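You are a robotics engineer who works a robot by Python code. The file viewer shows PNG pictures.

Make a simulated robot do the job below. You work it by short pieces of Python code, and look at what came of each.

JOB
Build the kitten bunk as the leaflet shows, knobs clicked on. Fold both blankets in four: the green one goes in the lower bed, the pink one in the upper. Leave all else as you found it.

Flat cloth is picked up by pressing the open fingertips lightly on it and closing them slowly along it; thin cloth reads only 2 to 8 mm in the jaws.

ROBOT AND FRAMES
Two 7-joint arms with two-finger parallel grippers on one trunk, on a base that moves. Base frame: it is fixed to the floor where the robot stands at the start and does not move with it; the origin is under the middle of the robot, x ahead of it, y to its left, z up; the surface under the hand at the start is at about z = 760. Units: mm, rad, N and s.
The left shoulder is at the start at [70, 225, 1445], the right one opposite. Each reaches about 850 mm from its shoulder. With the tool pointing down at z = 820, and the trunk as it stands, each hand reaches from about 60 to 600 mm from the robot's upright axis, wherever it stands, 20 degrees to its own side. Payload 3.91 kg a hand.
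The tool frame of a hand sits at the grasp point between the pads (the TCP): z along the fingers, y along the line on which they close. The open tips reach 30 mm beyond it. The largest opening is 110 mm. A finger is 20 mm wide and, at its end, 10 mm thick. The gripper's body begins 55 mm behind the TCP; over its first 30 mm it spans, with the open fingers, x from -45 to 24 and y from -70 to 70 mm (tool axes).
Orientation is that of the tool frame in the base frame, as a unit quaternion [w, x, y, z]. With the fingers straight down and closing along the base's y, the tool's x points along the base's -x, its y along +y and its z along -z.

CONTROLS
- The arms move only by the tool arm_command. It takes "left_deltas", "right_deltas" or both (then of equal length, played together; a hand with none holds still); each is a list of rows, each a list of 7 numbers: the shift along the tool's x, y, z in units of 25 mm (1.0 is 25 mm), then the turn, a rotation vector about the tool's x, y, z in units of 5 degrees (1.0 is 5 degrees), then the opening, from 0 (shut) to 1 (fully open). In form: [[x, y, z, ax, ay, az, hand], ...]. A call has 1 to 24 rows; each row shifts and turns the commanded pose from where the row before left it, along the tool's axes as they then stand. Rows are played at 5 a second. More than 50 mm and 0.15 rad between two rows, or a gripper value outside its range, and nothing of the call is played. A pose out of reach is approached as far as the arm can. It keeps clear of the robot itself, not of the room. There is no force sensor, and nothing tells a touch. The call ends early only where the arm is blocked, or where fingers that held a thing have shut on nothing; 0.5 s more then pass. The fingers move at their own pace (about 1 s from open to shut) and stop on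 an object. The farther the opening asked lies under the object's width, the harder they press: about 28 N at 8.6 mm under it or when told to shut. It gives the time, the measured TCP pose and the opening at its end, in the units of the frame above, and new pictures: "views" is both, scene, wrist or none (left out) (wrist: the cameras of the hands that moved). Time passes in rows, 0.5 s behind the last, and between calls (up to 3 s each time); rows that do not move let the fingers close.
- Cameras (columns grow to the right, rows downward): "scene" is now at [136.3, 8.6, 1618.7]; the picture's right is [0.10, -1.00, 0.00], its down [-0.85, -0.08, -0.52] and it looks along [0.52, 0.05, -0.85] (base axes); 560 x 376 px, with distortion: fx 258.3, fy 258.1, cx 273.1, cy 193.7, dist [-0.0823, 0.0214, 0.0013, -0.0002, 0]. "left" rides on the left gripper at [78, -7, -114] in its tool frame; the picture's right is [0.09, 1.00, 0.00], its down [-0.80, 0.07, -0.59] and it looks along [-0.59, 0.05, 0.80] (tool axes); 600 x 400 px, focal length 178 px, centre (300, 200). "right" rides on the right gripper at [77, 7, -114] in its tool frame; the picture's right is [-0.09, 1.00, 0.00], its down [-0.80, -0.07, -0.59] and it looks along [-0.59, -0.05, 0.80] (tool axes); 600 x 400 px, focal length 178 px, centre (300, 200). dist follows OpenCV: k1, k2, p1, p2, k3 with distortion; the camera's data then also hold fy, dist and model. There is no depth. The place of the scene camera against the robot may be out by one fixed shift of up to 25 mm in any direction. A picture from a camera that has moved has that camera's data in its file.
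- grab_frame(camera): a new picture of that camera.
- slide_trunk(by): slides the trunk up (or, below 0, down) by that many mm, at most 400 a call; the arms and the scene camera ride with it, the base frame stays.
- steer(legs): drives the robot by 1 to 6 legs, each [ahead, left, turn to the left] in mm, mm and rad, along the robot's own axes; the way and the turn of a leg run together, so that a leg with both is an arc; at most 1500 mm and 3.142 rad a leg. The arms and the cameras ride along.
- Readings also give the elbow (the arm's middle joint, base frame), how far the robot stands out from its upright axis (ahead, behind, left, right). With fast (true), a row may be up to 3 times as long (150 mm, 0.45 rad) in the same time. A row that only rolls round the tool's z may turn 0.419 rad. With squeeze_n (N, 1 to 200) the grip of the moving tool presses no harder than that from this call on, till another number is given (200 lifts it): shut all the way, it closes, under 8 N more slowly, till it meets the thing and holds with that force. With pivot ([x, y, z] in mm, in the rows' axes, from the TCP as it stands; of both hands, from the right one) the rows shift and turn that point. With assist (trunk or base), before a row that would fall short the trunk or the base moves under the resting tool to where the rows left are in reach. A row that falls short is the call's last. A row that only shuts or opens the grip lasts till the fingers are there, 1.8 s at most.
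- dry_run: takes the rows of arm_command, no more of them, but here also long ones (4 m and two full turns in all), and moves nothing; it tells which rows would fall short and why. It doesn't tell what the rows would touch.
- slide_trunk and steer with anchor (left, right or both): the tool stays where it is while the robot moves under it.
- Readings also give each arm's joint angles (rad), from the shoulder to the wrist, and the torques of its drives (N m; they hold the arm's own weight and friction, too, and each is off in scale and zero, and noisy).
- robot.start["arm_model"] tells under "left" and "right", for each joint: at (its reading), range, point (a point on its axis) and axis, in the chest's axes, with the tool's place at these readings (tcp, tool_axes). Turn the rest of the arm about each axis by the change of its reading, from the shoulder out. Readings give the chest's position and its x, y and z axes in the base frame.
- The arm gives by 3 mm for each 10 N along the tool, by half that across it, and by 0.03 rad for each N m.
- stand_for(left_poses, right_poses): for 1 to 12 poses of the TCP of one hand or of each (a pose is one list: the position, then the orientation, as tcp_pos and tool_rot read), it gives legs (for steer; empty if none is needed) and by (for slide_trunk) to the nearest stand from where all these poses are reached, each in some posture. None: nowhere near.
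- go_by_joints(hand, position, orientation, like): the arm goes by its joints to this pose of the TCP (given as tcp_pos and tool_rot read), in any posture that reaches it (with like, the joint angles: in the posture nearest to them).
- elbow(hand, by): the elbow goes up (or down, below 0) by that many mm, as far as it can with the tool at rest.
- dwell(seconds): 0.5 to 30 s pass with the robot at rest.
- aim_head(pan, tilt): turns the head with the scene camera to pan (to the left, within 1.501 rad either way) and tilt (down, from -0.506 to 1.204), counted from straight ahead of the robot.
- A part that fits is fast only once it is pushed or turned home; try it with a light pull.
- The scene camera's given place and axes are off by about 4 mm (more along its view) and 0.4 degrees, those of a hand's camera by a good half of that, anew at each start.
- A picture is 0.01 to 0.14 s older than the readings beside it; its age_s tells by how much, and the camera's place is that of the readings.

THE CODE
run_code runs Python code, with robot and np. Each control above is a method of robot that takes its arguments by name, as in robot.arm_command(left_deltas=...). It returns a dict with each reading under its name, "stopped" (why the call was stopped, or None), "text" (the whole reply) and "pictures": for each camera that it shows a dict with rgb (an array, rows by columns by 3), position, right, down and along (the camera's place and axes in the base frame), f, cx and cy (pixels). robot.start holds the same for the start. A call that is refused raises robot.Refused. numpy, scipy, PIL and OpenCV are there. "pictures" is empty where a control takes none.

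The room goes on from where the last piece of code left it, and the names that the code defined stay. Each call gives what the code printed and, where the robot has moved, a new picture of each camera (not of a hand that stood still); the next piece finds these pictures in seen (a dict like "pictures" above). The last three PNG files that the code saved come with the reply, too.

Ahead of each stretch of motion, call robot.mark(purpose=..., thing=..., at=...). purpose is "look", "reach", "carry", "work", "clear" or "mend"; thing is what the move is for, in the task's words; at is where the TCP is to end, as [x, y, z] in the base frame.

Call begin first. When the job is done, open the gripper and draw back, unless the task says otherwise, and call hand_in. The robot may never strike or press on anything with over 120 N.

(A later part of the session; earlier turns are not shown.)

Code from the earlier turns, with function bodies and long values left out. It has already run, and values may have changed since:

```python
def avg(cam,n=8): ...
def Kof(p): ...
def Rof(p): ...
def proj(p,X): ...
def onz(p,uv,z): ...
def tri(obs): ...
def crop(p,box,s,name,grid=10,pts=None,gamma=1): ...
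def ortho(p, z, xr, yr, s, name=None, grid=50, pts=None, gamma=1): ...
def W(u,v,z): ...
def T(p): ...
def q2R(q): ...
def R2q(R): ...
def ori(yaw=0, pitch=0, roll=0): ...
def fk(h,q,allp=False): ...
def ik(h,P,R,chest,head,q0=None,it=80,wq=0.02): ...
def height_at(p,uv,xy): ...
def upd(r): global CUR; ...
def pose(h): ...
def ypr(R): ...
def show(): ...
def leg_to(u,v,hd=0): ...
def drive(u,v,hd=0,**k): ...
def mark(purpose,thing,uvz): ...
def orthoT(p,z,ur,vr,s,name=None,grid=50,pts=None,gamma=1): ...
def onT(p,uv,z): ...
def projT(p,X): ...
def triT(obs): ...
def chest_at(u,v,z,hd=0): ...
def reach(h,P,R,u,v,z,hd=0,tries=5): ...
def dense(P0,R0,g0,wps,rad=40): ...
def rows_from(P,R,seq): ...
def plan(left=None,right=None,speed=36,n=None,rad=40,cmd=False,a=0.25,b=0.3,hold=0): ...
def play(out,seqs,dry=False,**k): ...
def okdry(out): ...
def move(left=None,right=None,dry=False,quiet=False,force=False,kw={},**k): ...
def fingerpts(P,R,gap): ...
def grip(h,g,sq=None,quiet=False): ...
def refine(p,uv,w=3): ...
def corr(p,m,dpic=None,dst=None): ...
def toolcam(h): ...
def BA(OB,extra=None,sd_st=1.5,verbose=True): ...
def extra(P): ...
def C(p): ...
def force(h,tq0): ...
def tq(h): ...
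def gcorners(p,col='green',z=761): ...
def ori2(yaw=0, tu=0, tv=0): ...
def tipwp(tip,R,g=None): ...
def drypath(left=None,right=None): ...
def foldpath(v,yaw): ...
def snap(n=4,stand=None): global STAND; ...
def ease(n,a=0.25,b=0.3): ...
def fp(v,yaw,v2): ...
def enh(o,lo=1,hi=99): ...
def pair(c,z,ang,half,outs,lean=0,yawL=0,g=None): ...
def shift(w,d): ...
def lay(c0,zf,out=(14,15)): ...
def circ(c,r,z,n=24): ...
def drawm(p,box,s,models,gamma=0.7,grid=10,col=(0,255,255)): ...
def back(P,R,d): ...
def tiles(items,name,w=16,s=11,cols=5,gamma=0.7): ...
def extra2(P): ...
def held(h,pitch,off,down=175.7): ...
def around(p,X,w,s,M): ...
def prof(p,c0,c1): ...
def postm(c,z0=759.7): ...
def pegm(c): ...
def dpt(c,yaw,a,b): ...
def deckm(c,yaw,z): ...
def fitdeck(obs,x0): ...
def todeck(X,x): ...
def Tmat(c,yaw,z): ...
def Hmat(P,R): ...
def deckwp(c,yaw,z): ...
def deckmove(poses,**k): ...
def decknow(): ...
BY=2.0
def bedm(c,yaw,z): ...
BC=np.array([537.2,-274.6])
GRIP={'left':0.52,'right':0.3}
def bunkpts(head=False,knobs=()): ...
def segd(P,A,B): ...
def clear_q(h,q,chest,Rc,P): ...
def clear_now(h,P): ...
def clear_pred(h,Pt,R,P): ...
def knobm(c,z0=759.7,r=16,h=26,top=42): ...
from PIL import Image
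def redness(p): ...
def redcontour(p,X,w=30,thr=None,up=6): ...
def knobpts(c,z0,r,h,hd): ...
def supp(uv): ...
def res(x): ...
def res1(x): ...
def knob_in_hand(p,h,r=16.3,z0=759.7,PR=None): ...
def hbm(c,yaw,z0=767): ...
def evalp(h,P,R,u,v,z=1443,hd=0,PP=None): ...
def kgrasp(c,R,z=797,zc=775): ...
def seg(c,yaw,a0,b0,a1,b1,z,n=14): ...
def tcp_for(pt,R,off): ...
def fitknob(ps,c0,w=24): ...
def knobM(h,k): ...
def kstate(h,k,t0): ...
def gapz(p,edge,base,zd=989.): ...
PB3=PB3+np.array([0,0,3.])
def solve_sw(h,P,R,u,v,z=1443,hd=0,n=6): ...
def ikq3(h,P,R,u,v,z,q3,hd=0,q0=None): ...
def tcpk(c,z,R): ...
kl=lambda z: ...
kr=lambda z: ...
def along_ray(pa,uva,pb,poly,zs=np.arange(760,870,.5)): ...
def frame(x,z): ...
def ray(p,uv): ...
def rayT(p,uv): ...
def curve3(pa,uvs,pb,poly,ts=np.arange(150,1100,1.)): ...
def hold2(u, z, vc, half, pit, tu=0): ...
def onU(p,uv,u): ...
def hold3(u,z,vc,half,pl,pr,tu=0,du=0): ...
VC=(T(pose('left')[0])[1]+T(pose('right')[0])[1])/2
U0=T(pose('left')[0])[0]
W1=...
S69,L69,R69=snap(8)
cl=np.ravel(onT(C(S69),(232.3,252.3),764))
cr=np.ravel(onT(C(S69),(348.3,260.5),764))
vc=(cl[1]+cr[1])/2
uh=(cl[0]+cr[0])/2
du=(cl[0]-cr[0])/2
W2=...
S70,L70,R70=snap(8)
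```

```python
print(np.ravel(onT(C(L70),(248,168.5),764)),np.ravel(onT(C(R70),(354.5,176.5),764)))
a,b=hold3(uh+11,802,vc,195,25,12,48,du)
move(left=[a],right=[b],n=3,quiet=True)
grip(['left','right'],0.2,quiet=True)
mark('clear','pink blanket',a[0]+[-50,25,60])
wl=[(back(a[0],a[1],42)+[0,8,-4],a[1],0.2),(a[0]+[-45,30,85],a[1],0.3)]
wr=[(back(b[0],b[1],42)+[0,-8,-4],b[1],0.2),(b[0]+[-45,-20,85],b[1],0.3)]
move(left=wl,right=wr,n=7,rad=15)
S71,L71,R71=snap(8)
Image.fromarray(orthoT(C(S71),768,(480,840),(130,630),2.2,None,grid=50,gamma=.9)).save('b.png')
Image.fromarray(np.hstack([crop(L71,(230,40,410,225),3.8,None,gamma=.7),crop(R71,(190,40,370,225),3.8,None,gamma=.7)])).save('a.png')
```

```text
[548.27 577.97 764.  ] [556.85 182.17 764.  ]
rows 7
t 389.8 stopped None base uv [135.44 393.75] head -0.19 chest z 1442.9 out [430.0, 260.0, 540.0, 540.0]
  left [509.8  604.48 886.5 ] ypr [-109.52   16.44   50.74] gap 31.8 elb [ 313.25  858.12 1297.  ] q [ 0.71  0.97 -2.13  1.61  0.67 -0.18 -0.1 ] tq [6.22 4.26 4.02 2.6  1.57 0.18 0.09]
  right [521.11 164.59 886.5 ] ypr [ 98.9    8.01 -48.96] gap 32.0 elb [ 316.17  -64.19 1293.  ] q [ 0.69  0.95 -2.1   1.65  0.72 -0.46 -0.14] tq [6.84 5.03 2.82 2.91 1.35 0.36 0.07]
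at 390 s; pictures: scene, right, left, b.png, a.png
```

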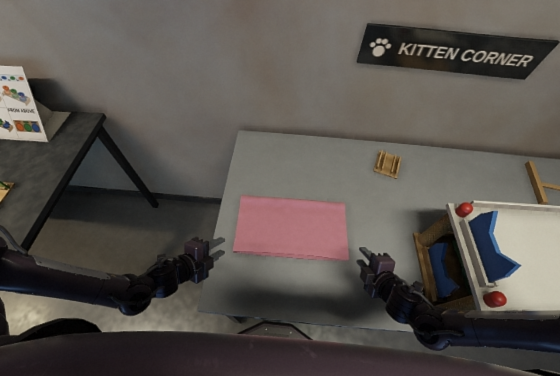

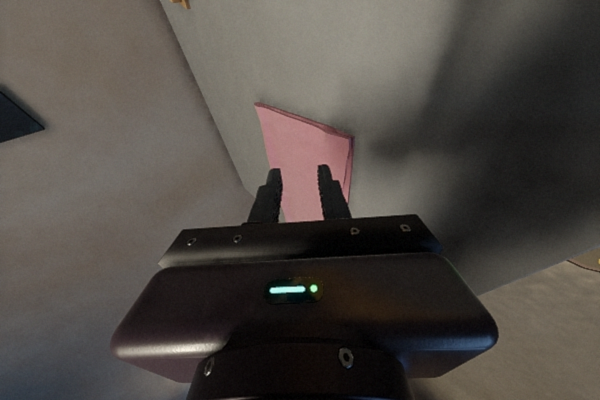

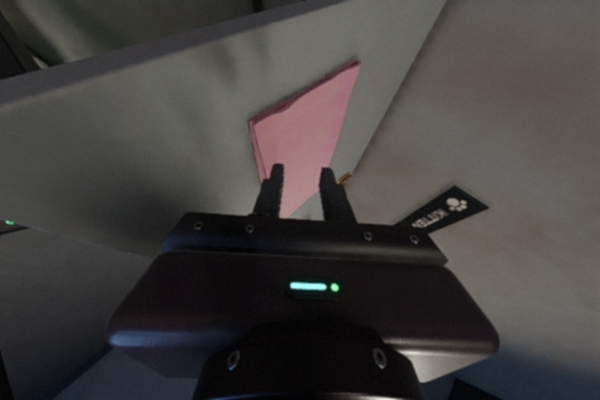

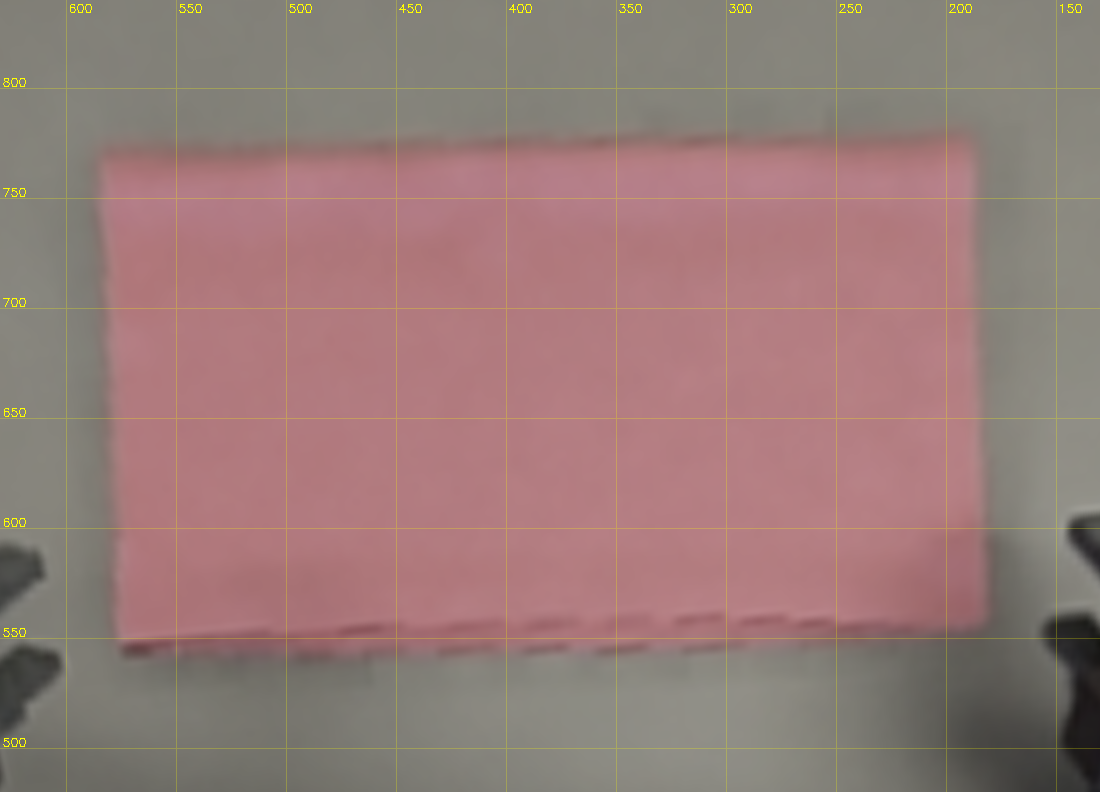

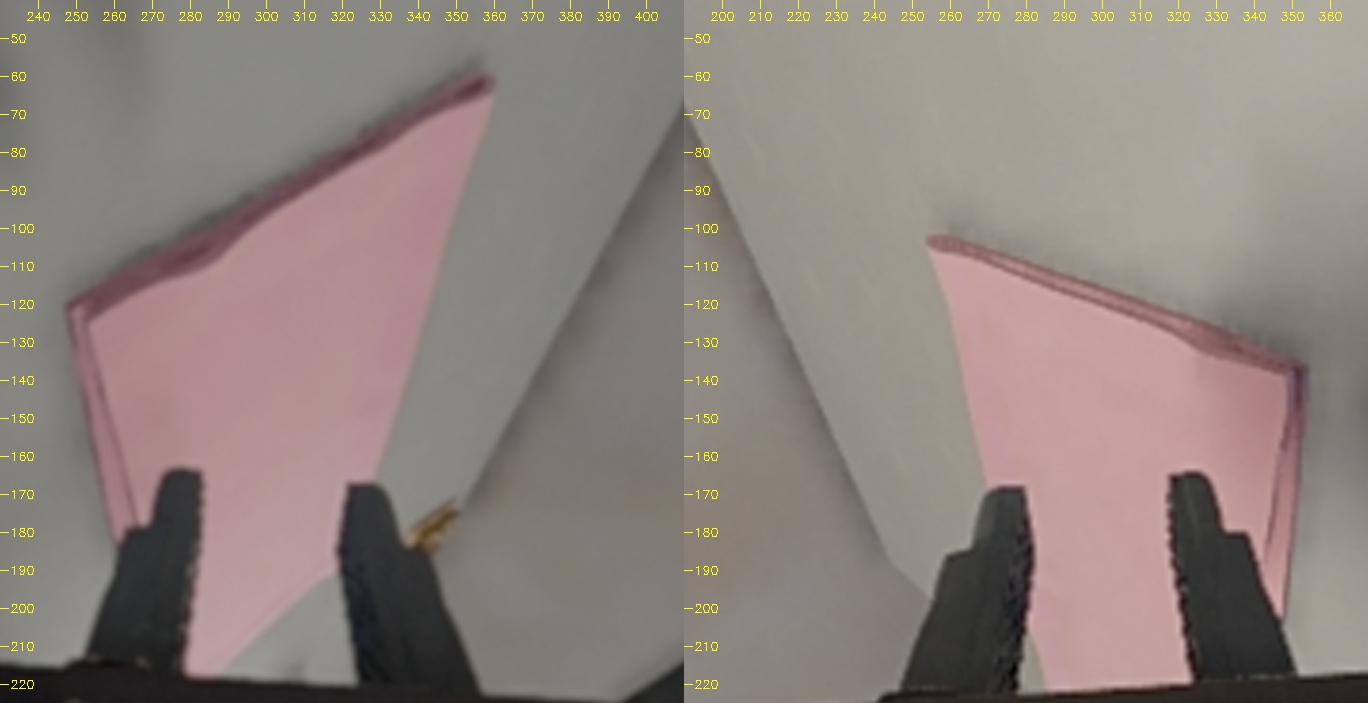

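```python
g_,X_=gcorners(S71,'pink',z=768) if False else (None,None)
pts=[np.ravel(onT(C(L71),(252.5,124),769)),np.ravel(onT(C(L71),(359,65),772)),np.ravel(onT(C(R71),(349.5,138.5),769)),np.ravel(onT(C(R71),(254,104),772))]; print(np.round(pts,1))
Hf=83; PB4=bunkpts(True,('NL','NR','FL','FR'))+[0,0,3.]; PB3=PB4
def chk(seq,st,tz=1443):
    for pr in seq:
        s=f'  {pr[1][0].round()}: '
        for h,w in zip(('left','right'),pr):
            o=[ikq3(h,w[0],w[1],st[0],st[1],tz,q3) for q3 in(-0.9,-1.4,-1.9)]; oo=[x for x in o if x]
            s+=f'{h} '+(f'{[x and x[0] for x in o]} q={oo[len(oo)//2][1]} ' if oo else 'NONE ')
        print(s)
Cp=(661,377)
for st in((250,345),):
  for OUT in((-12,26),(-5,24)):
    print(st,OUT); chk([pair(Cp,767,1.7,Hf,OUT,0,-180),pair(Cp,860,5,Hf,OUT,5,-180),pair((670,370),980,35,Hf,OUT,18,-180),pair((700,355),1130,70,Hf,(0,20),30,-180),pair((730,345),1300,90,Hf,(6,16),42,-180)],st)
for st in((70,-305),(110,-305)):
    print(st); chk([pair((st[0]+480,-305),1300,92,Hf,(6,16),42,-180),pair((625,-302),1195,92,Hf,(6,16),38,-180),pair((525,-305),1080,92,Hf,(6,16),40,-180),pair((445,-308),1018,92,Hf,(6,16),45,-180)],st)
```

```text
[[549.7 575.4 769. ]
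 [768.5 578.4 772. ]
 [558.3 182.3 769. ]
 [774.6 186.7 772. ]]
(250, 345) (-12, 26)
  [565. 374. 794.]: left [356, 356, 356] q=[ 0.69  0.06 -1.4   0.68 -0.61 -0.62 -1.35] right [229, 159, 146] q=[ 0.13  0.16 -1.4   1.19  0.47 -0.91  0.98] 
  [565. 371. 887.]: left [357, 357, 357] q=[ 0.79  0.32 -1.4   1.18 -0.86 -0.68 -0.98] right [254, 152, 174] q=[ 0.1   0.21 -1.4   1.52  0.88 -1.15  0.46] 
  [ 586.  322. 1006.]: left [418, 418, 418] q=[ 0.92  0.63 -1.4   1.72 -1.   -0.73 -0.17] right [None, None, 193] q=[ 1.09  0.28 -1.9   1.95 -1.37 -1.14  2.61] 
  [ 655.  272. 1154.]: left [None, 512, 512] q=[ 1.69  0.75 -1.9   2.15 -1.01 -0.5   0.94] right [None, None, 272] q=[ 1.64  0.64 -1.9   2.33 -1.17 -0.76  1.84] 
  [ 711.  254. 1321.]: left [None, None, 538] q=[ 2.26  0.64 -1.9   2.33 -1.22 -0.28  1.64] right [None, 315, 351] q=[ 2.2   0.87 -1.9   2.38 -1.04 -0.3   1.38] 
(250, 345) (-5, 24)
  [566. 374. 794.]: left [357, 357, 357] q=[ 0.76 -0.09 -1.4   0.39 -0.75 -0.47 -1.35] right [226, 152, 151] q=[ 0.16  0.17 -1.4   1.21  0.38 -0.94  1.05] 
  [566. 371. 887.]: left [360, 360, 360] q=[ 0.85  0.25 -1.4   1.04 -1.   -0.54 -0.95] right [253, 145, 180] q=[ 0.13  0.22 -1.4   1.53  0.8  -1.2   0.53] 
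  [ 587.  322. 1006.]: left [429, 429, 429] q=[ 0.96  0.64 -1.4   1.67 -1.03 -0.55 -0.19] right [None, 75, 200] q=[ 1.11  0.25 -1.9   1.93 -1.42 -1.09  2.65] 
  [ 655.  272. 1154.]: left [None, 512, 512] q=[ 1.69  0.75 -1.9   2.15 -1.01 -0.5   0.94] right [None, None, 272] q=[ 1.64  0.64 -1.9   2.33 -1.17 -0.76  1.84] 
  [ 711.  254. 1321.]: left [None, None, 538] q=[ 2.26  0.64 -1.9   2.33 -1.22 -0.28  1.64] right [None, 315, 351] q=[ 2.2   0.87 -1.9   2.38 -1.04 -0.3   1.38] 
(70, -305)
  [ 534. -397. 1321.]: left [None, None, 243] q=[ 2.27  0.61 -1.9   2.33 -1.25 -0.27  1.71] right [None, 274, 274] q=[ 2.18  0.9  -1.9   2.37 -1.01 -0.29  1.31] 
  [ 610. -394. 1218.]: left [None, 161, 161] q=[ 1.84  0.63 -1.9   2.01 -1.09 -0.5   1.32] right [197, 197, 197] q=[ 1.37  0.85 -1.4   2.01 -1.02 -0.52  0.82] 
  [ 510. -397. 1102.]: left [73, 73, 73] q=[ 0.92  0.78 -1.4   2.18 -1.02 -1.16  0.91] right [64, 64, 64] q=[ 0.83  1.02 -1.4   2.22 -0.47 -0.85  0.33] 
  [ 428. -400. 1038.]: left [38, 38, None] q=[ 0.09  0.68 -1.4   2.16  1.17 -0.95 -1.28] right [35, 35, 35] q=[ 0.23  1.01 -1.4   2.24  0.51 -0.79 -0.62] 
(110, -305)
  [ 574. -397. 1321.]: left [None, None, 241] q=[ 2.27  0.61 -1.9   2.33 -1.25 -0.27  1.71] right [None, 278, 278] q=[ 2.18  0.9  -1.9   2.37 -1.01 -0.29  1.31] 
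  [ 610. -394. 1218.]: left [None, None, 161] q=[ 1.86  0.64 -1.9   2.15 -1.16 -0.54  1.45] right [197, 197, 197] q=[ 1.36  0.9  -1.4   2.16 -1.06 -0.56  0.91] 
  [ 510. -397. 1102.]: left [None, 73, 73] q=[ 1.37  0.62 -1.9   2.27 -1.21 -1.1   1.53] right [64, 64, 64] q=[ 0.72  1.08 -1.4   2.33 -0.33 -0.93  0.22] 
  [ 428. -400. 1038.]: left [38, 38, None] q=[-0.06  0.65 -1.4   2.21  1.3  -0.82 -1.43] right [35, 35, 35] q=[ 0.07  1.   -1.4   2.29  0.71 -0.74 -0.83]
at 390 s; pictures: none, as the robot has not moved
```

```python
OUT=(-10,28); Cp=np.array([663,375.]); Hf=82
off=np.array([250-135.4,345-393.8])
a=pair(Cp-off,835,1.7,Hf,OUT,0,-180,0.52)
wl=[((590,530,895),ori2(-145,25,-8),0.45),a[0]]
wr=[((480,290,885),ori2(45,35,8),0.45),a[1]]
ok=move(left=wl,right=wr,speed=38,dry=True)
if ok:
    mark('reach','pink blanket',(565,372,795))
    move(left=wl,right=wr,speed=38)
    print(clear_now('right',PB4))
```

```text
rows 17 every row is in reach
rows 17
t 394.0 stopped None base uv [135.44 393.75] head -0.19 chest z 1443.0 out [570.0, 260.0, 310.0, 360.0]
  left [626.07 425.92 865.7 ] ypr [-178.15  -10.06    0.22] gap 56.8 elb [ 469.76  623.51 1306.  ] q [ 1.13  0.07 -2.07  0.99 -0.81 -0.26 -0.56] tq [14.44 -1.74  6.57 -0.22  0.26 -0.26  0.11]
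  right [451.35 420.75 862.2 ] ypr [ 2.02 27.85  0.04] gap 58.0 elb [ 274.65  101.24 1160.  ] q [ 0.24  0.3  -1.53  1.5   0.55 -1.11  1.  ] tq [ 5.45 -4.18  2.24  6.49  0.43  0.33  0.05]
{'upper': 204, 'fore': 220, 'j5': 385, 'wrist': 443, 'body': 394, 'cam': 466}
at 394 s; pictures: scene, right, left
```

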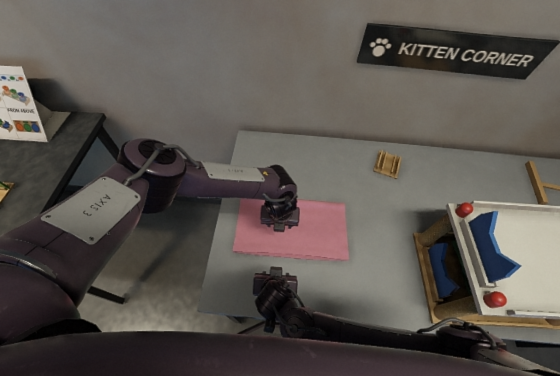

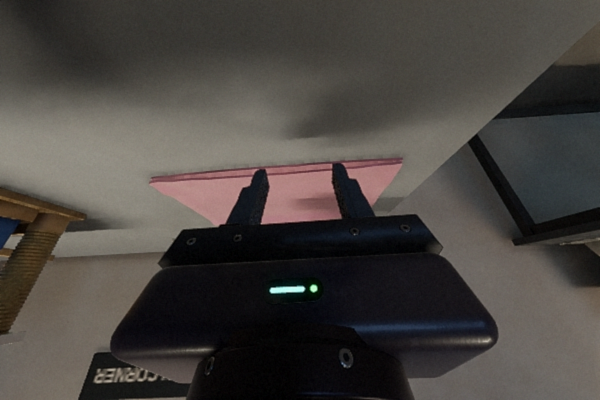

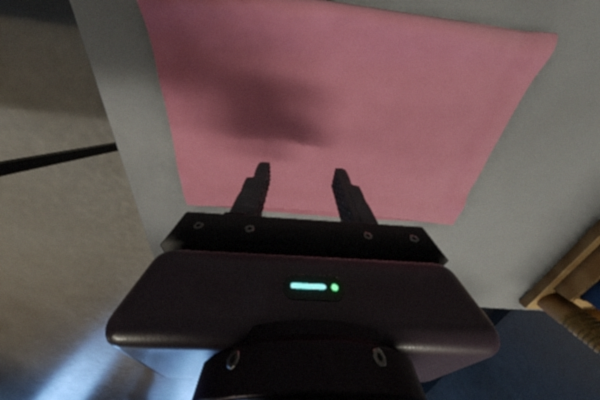

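```python
drive(250,345,0); STAND=14
S72,L72,R72=snap(6)
print(clear_now('right',PB4))
Image.fromarray(np.vstack([crop(R72,(0,60,600,230),2.2,None,grid=20,gamma=.7),crop(L72,(0,60,600,230),2.2,None,grid=20,gamma=.7)])).save('a.png')
Image.fromarray(np.hstack([orthoT(C(R72),769,(500,820),(140,620),1.4,None,grid=50,gamma=.8),orthoT(C(L72),769,(500,820),(140,620),1.4,None,grid=50,gamma=.8)])).save('b.png')
```

```text
t 396.0 stopped None base uv [247.11 348.44] head 0.1 chest z 1443.0 out [570.0, 260.0, 310.0, 360.0]
  left [741.58 379.47 865.3 ] ypr [-177.92  -10.06    0.24] gap 56.8 elb [ 584.66  577.13 1306.  ] q [ 1.13  0.07 -2.07  0.99 -0.81 -0.26 -0.56] tq [14.83 -1.63  6.77 -0.07  0.14 -0.31  0.12]
  right [566.85 373.89 862.  ] ypr [ 2.2  27.66  0.26] gap 58.0 elb [ 390.26   53.63 1160.  ] q [ 0.24  0.3  -1.53  1.5   0.55 -1.11  1.  ] tq [ 6.1  -3.44  1.84  6.82  0.59  0.2   0.01]
{'upper': 119, 'fore': 135, 'j5': 331, 'wrist': 391, 'body': 343, 'cam': 412}
at 396 s; pictures: scene, right, left, a.png, b.png
```

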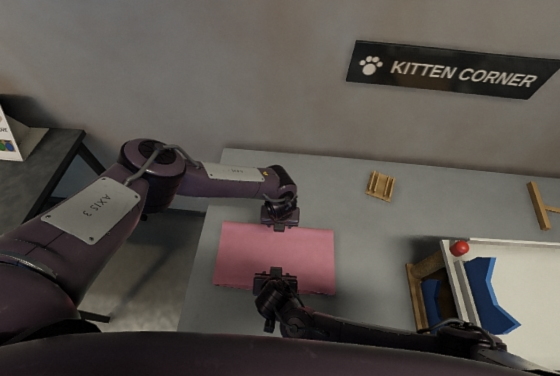

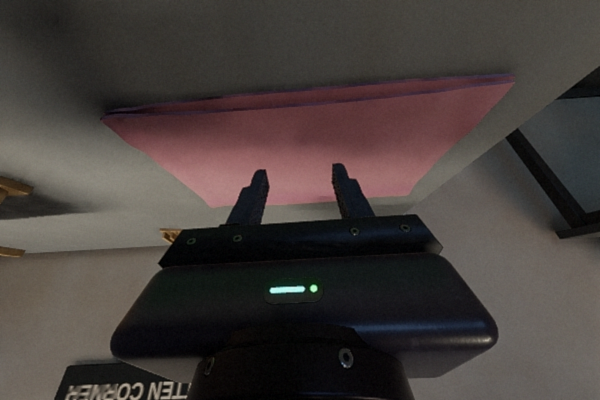

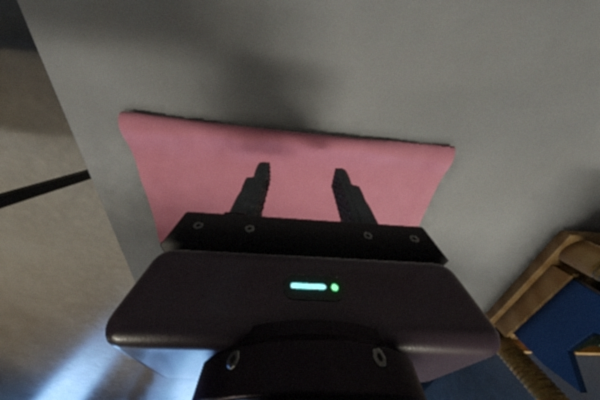

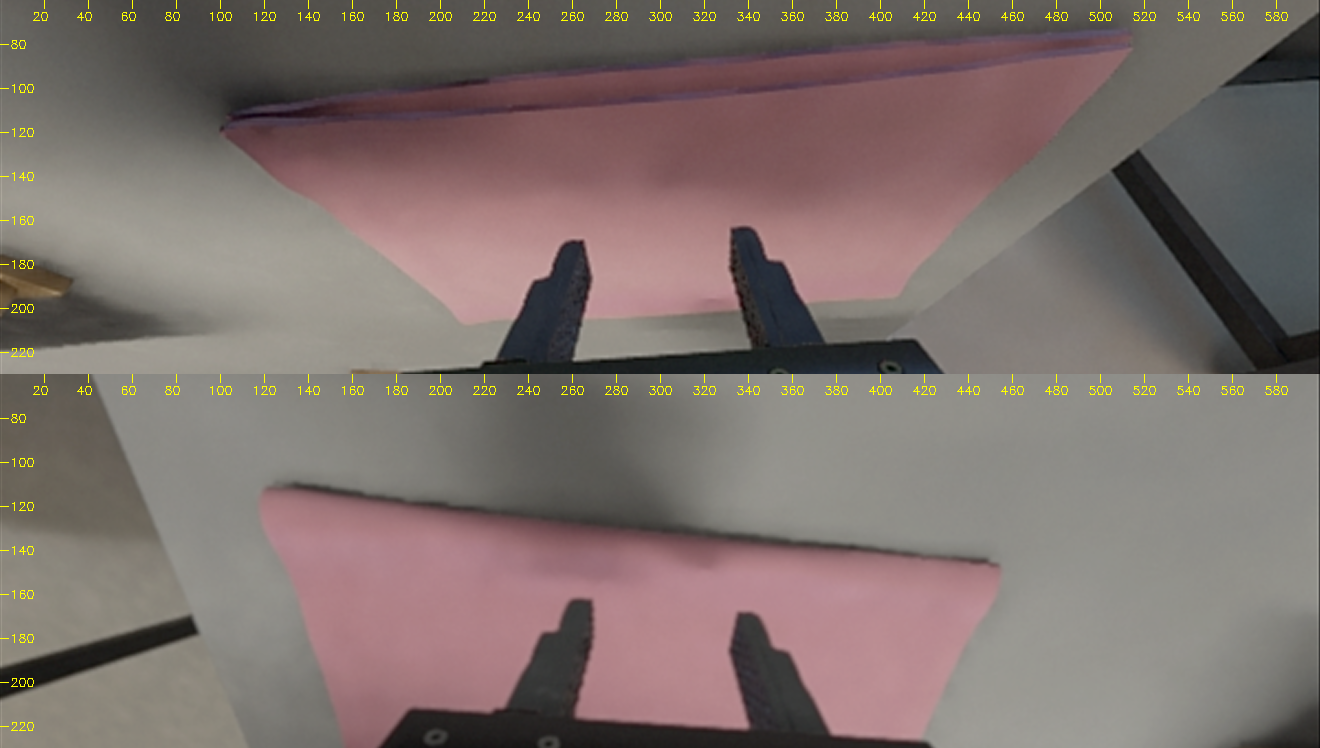

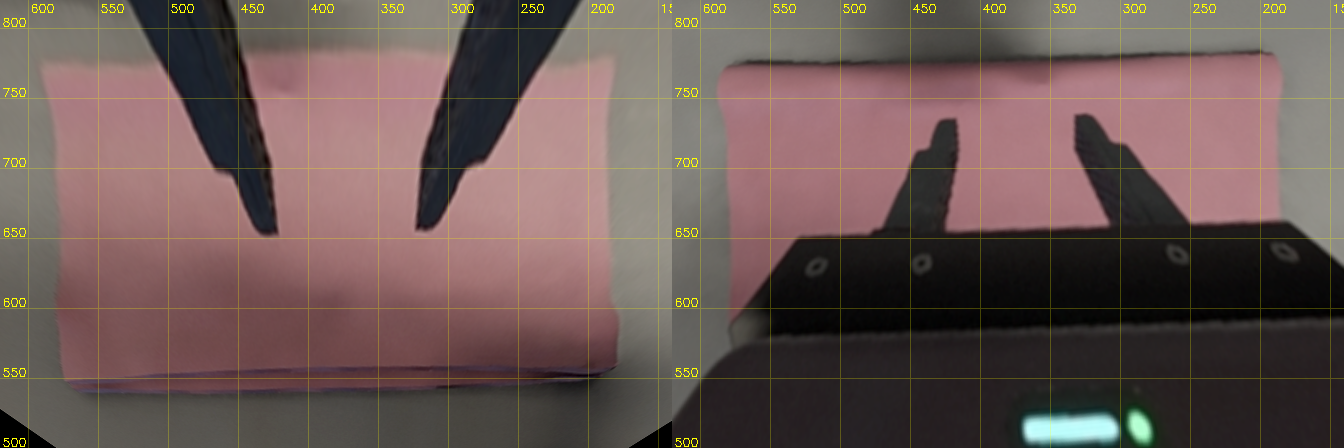

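```python
Cp=np.array([662,377.]); Hf=83
def liftseq(v):
    if v=='A': return [pair(Cp,860,1.5,Hf,OUT,0,-180),pair(Cp,945,10,Hf,OUT,6,-180),pair((690,368),1050,50,Hf,(-5,25),26,-180),pair((750,355),1170,80,Hf,(2,20),36,-180),pair((815,348),1250,90,Hf,(4,18),40,-180)]
    if v=='B': return [pair(Cp,850,3,Hf,OUT,4,-180),pair((668,375),930,22,Hf,(-9,28),16,-180),pair((705,365),1050,60,Hf,(-3,24),30,-180),pair((760,355),1170,84,Hf,(2,20),38,-180),pair((815,348),1250,90,Hf,(4,18),40,-180)]
    if v=='C': return [pair(Cp,840,5,Hf,OUT,8,-180),pair((672,375),920,30,Hf,(-8,28),20,-180),pair((720,365),1030,65,Hf,(-2,24),32,-180),pair((780,355),1160,88,Hf,(3,20),40,-180),pair((815,348),1250,90,Hf,(4,18),42,-180)]
for v in 'ABC':
    sq=liftseq(v); print(v,drypath([s[0] for s in sq],[s[1] for s in sq])[:330])
    move(left=[s[0] for s in sq[1:]],right=[s[1] for s in sq[1:]],n=24,dry=True)
```

```text
A right hand would fall short: row 5 (row 5: the arm would meet the robot's body; short by 44.0 mm and 0.07 rad; another posture of the arm reaches the last pose; with assist the robot looks for a place from which the rows are in reach)
rows 24 right hand would fall short: row 22 (row 22: the arm would meet the robot's body; short by 8.0 mm and 0.017 rad; another posture of the arm reaches the last pose; with assist the robot looks for a place from which the rows are in reach)
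B every row is in reach
rows 24 every row is in reach
C every row is in reach
rows 24 every row is in reach
at 396 s; pictures: scene
```

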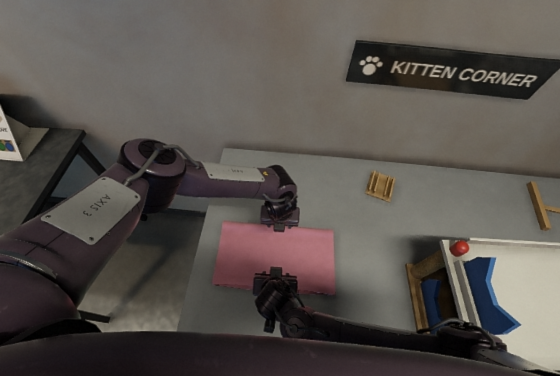

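```python
aL,aR=pair(Cp,800,1.5,Hf,OUT,0,-180); RLp,RRp=aL[1],aR[1]
tl,tr=tq('left'),tq('right')
mark('reach','pink blanket',(565,375,796))
move(left=[tipwp((745,379,785),RLp,0.52),tipwp((745,379,766.4),RLp,0.52)],right=[tipwp((580,375,788),RRp,0.52),tipwp((580,375,769.4),RRp,0.52)],n=7,b=0.5,rad=3)
print(force('left',tl),force('right',tr))
for h in('left','right'):
    P,R=pose(h); print(h,'tip',T(P+30*R[:,2]))
S73,L73,R73=snap(3)
Image.fromarray(np.hstack([crop(L73,(200,90,400,230),3.4,None,gamma=.7),crop(R73,(200,90,400,230),3.4,None,gamma=.7)])).save('a.png')
```

```text
rows 7
t 398.0 stopped None base uv [247.02 348.46] head 0.1 chest z 1443.2 out [570.0, 260.0, 280.0, 330.0]
  left [739.53 379.19 797.3 ] ypr [-178.52   -9.96    0.05] gap 56.8 elb [ 549.08  525.59 1259.  ] q [ 0.94 -0.11 -2.13  0.57 -0.68 -0.13 -0.7 ] tq [12.58 -3.55  3.32 -0.71  0.44 -0.14  0.13]
  right [565.35 375.23 797.4 ] ypr [ 1.07 28.31  0.09] gap 55.2 elb [ 377.76   88.05 1150.  ] q [ 0.19  0.18 -1.49  1.2   0.5  -0.93  1.07] tq [ 4.33 -3.92  1.3   5.55  0.25  0.09  0.03]
[  2.32  -1.24 -11.09] [-0.51  0.56 -3.61]
left tip [744.72 379.3  767.75]
right tip [579.57 375.54 770.99]
at 398 s; pictures: scene, right, left, a.png
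```

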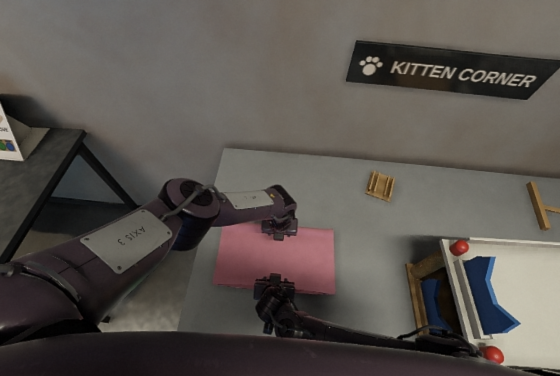

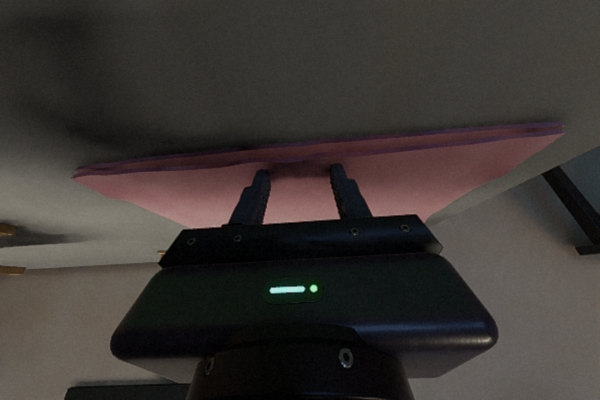

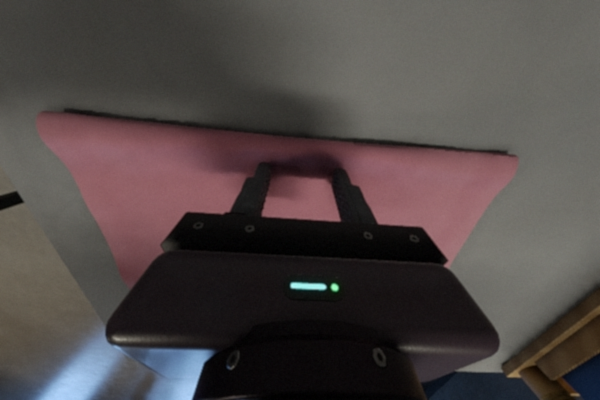

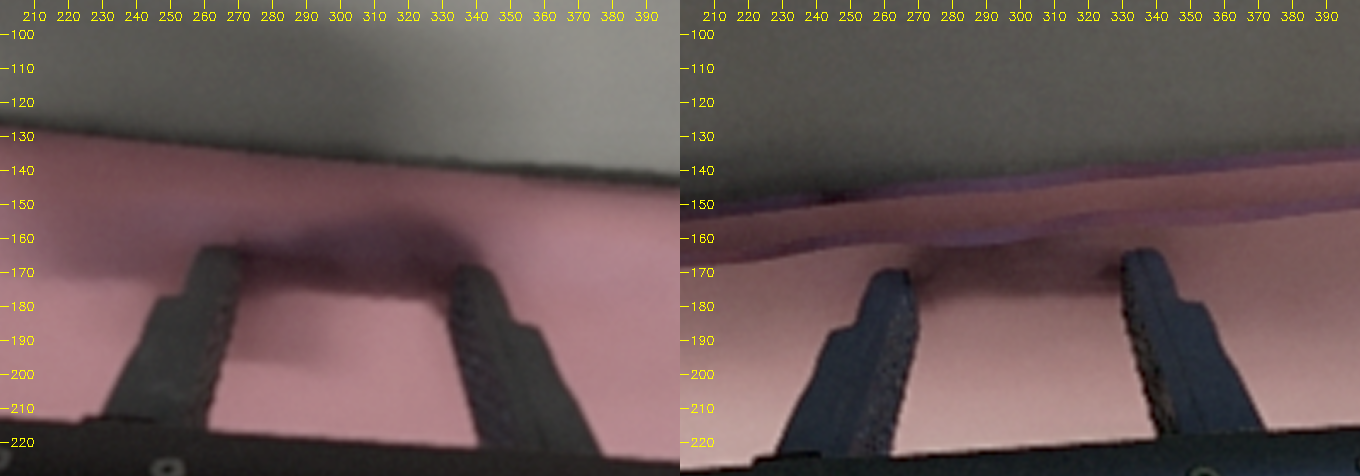

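```python
mark('work','pink blanket',(565,375,797))
rows=[[0,0,0,0,0,0,g] for g in(0.44,0.36,0.28,0.2,0.0)]
r=upd(robot.arm_command(left_deltas=rows,right_deltas=rows)); GRIP['left']=GRIP['right']=0.0; show()
S74,L74,R74=snap(4)
Image.fromarray(np.hstack([crop(L74,(220,100,380,230),4.3,None,gamma=.7),crop(R74,(220,100,380,230),4.3,None,gamma=.7)])).save('a.png')
```

```text
t 402.3 stopped None base uv [247.11 348.44] head 0.1 chest z 1443.1 out [570.0, 260.0, 280.0, 330.0]
  left [739.22 377.62 797.6 ] ypr [-178.62   -9.7     0.24] gap 9.2 elb [ 550.05  525.33 1259.  ] q [ 0.94 -0.11 -2.13  0.57 -0.69 -0.13 -0.7 ] tq [13.01 -2.15  2.11 -2.32  0.28 -0.31  0.06]
  right [565.84 375.51 797.6 ] ypr [ 1.57 28.56  0.05] gap 8.8 elb [ 377.76   88.05 1150.  ] q [ 0.19  0.18 -1.5   1.2   0.5  -0.93  1.06] tq [ 3.36 -3.29  0.3   4.68  0.19 -0.13  0.04]
at 402 s; pictures: scene, right, left, a.png
```

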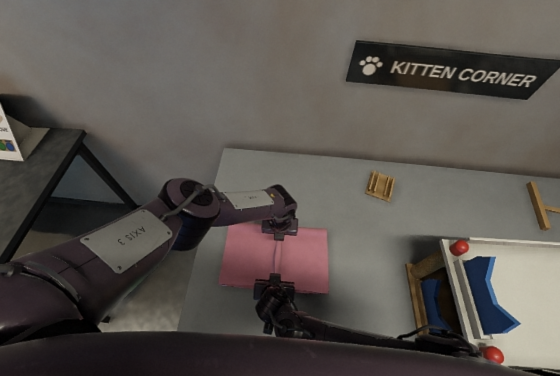

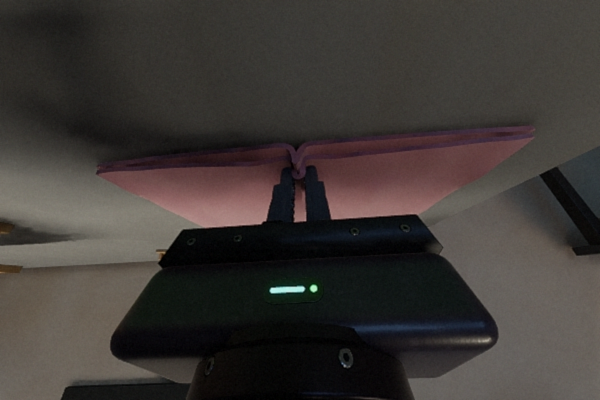

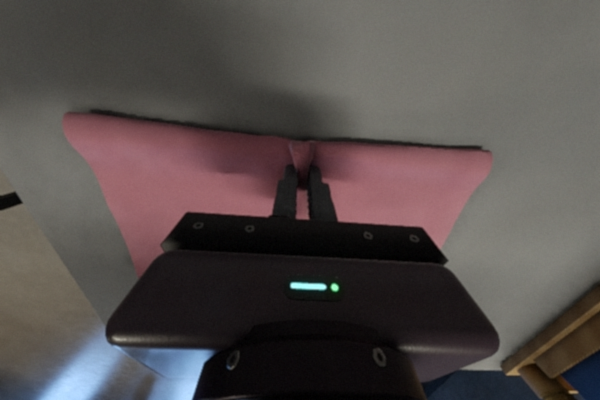

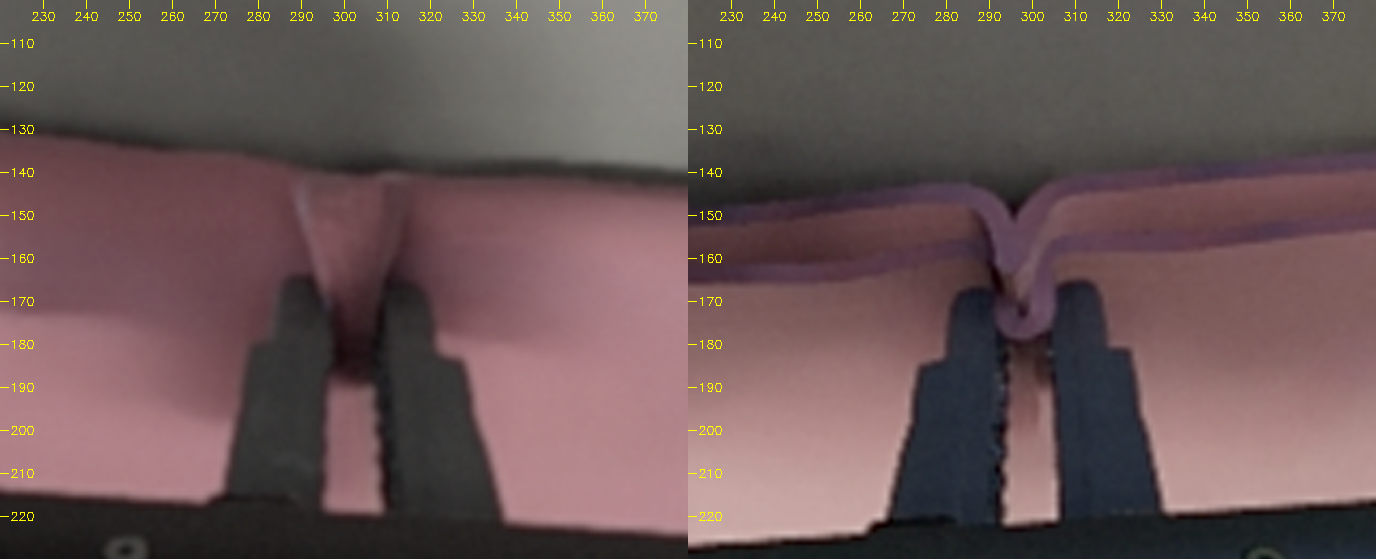

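```python
print(np.ravel(onT(C(R74),(97,169),768)),np.ravel(onT(C(R74),(535,129),768)))
Hf=81.5; sq=liftseq('B')
mark('carry','pink blanket',sq[-1][1][0])
move(left=[s[0] for s in sq],right=[s[1] for s in sq],cmd=True,n=24,a=0.25,b=0.25)
upd(robot.dwell(seconds=0.5))
S75,L75,R75=snap(6)
Image.fromarray(np.hstack([crop(L75,(200,0,400,230),3.4,None,gamma=.7),crop(R75,(200,0,400,230),3.4,None,gamma=.7)])).save('a.png')
Image.fromarray(crop(S75,(200,90,400,240),6,None,gamma=.9)).save('b.png')
```

```text
[554.07 210.32 768.  ] [542.79 547.17 768.  ]
rows 24
t 408.2 stopped None base uv [247.02 348.46] head 0.1 chest z 1444.0 out [580.0, 260.0, 450.0, 500.0]
  left [ 795.55  431.25 1274.3 ] ypr [-92.88   2.97  40.06] gap 7.8 elb [ 564.06  731.76 1505.  ] q [ 1.82  0.62 -1.69  1.98 -1.27 -0.47  1.28] tq [13.86  0.88 10.11 -2.61  0.02 -0.75  0.19]
  right [ 795.41  257.96 1272.8 ] ypr [101.45  13.85 -41.44] gap 7.2 elb [ 530.14  -77.12 1370.  ] q [ 1.19  0.79 -1.    2.02 -1.29 -0.56  0.83] tq [14.12  2.93  7.22  0.58  0.62 -0.78 -0.16]
at 409 s; pictures: scene, right, left, a.png, b.png
```

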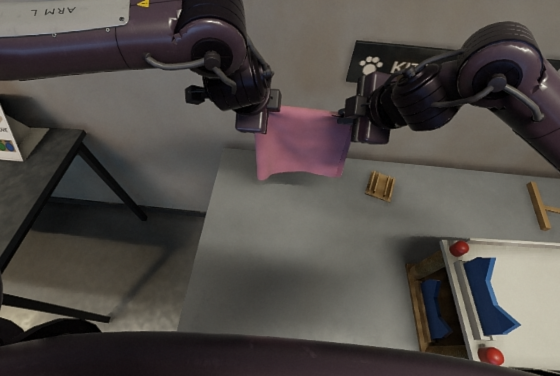

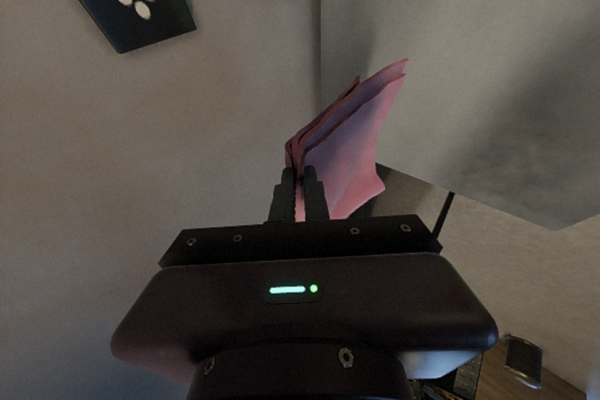

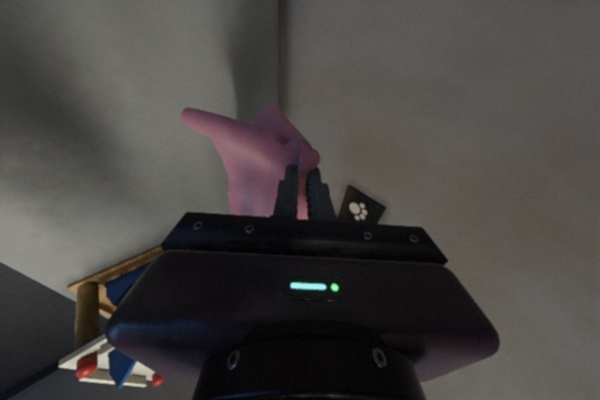

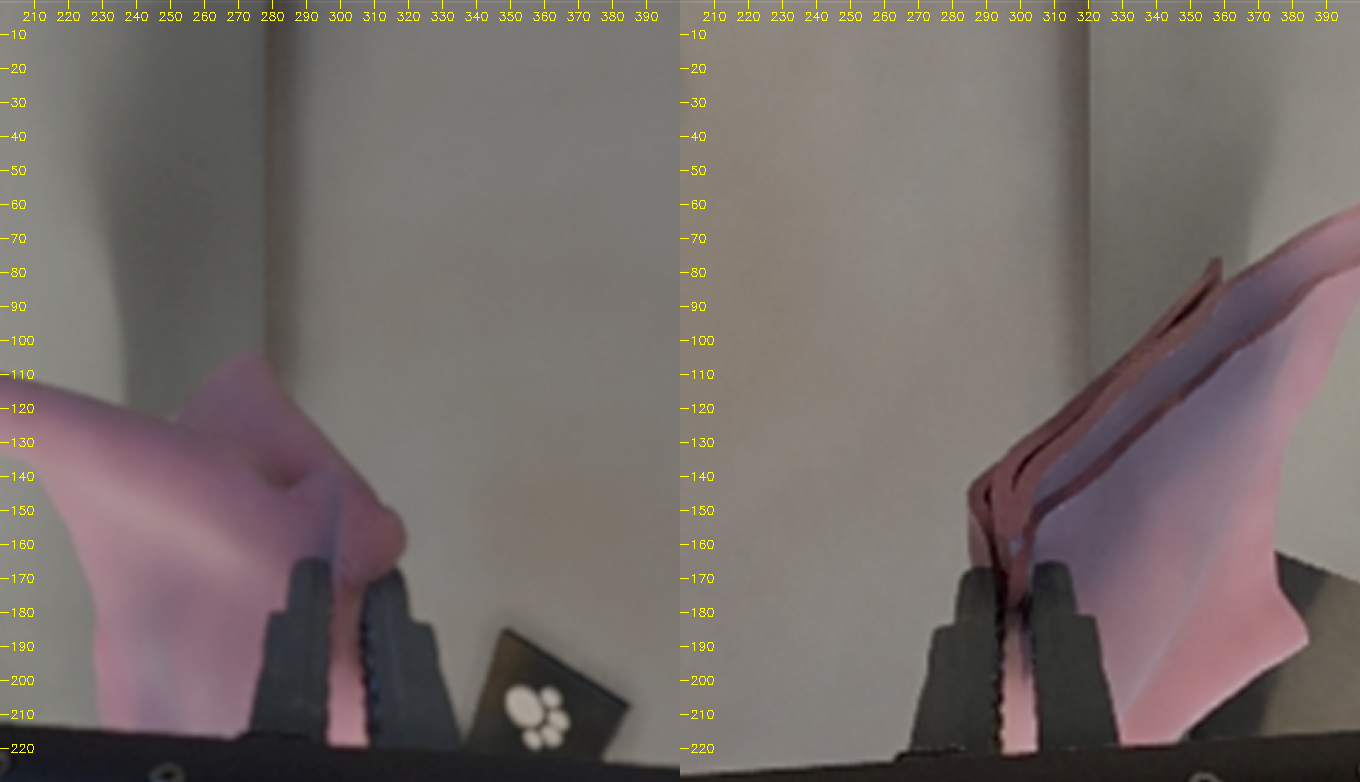

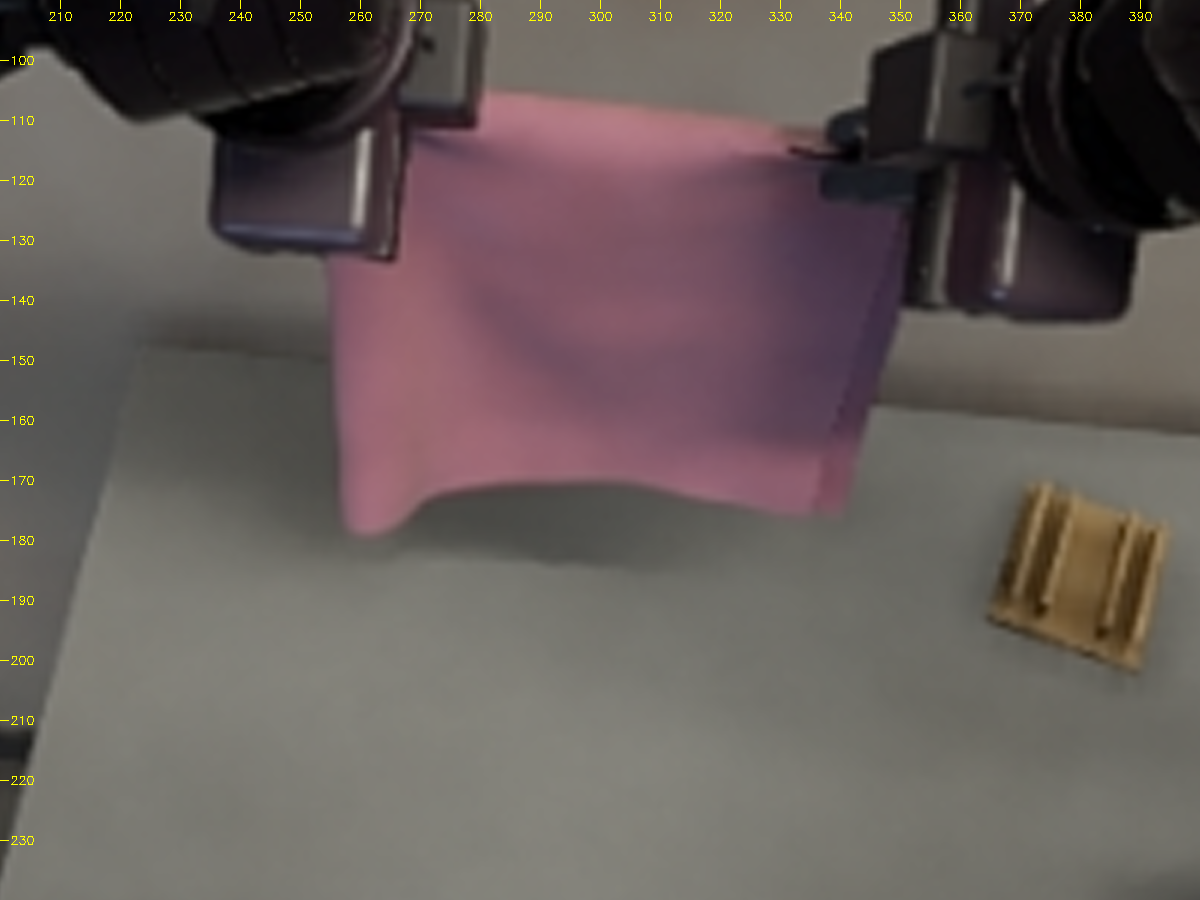

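```python
mark('carry','pink blanket',(632,-392,1273))
drive(84,-302,0); STAND=15
upd(robot.dwell(seconds=0.5))
S76,L76,R76=snap(6)
print(clear_now('left',PB4),clear_now('right',PB4))
M=deckm(BC,BY,989)
Image.fromarray(drawm(S76,(190,90,420,300),5.5,M,gamma=.9)).save('b.png')
Image.fromarray(np.hstack([crop(L76,(130,40,400,230),2.6,None,gamma=.7),crop(R76,(200,40,470,230),2.6,None,gamma=.7)])).save('a.png')
```

```text
t 414.0 stopped None base uv [  91.06 -301.01] head 0.04 chest z 1443.9 out [580.0, 260.0, 450.0, 500.0]
  left [ 634.05 -222.64 1273.7 ] ypr [-93.11   2.88  40.05] gap 7.8 elb [ 404.54   79.82 1504.  ] q [ 1.82  0.62 -1.69  1.98 -1.27 -0.47  1.28] tq [14.08  0.31 10.16 -3.29 -0.06 -0.66  0.12]
  right [ 633.4 -395.9 1272.5] ypr [101.24  13.76 -41.4 ] gap 7.2 elb [ 367.2 -730.2 1370.1] q [ 1.18  0.79 -1.    2.02 -1.29 -0.56  0.83] tq [14.3   2.68  7.56  0.18  0.67 -0.65 -0.16]
{'upper': 368, 'fore': 354, 'j5': 290, 'wrist': 244, 'body': 213, 'cam': 242} {'upper': 369, 'fore': 369, 'j5': 331, 'wrist': 286, 'body': 251, 'cam': 295}
at 415 s; pictures: scene, right, left, b.png, a.png
```

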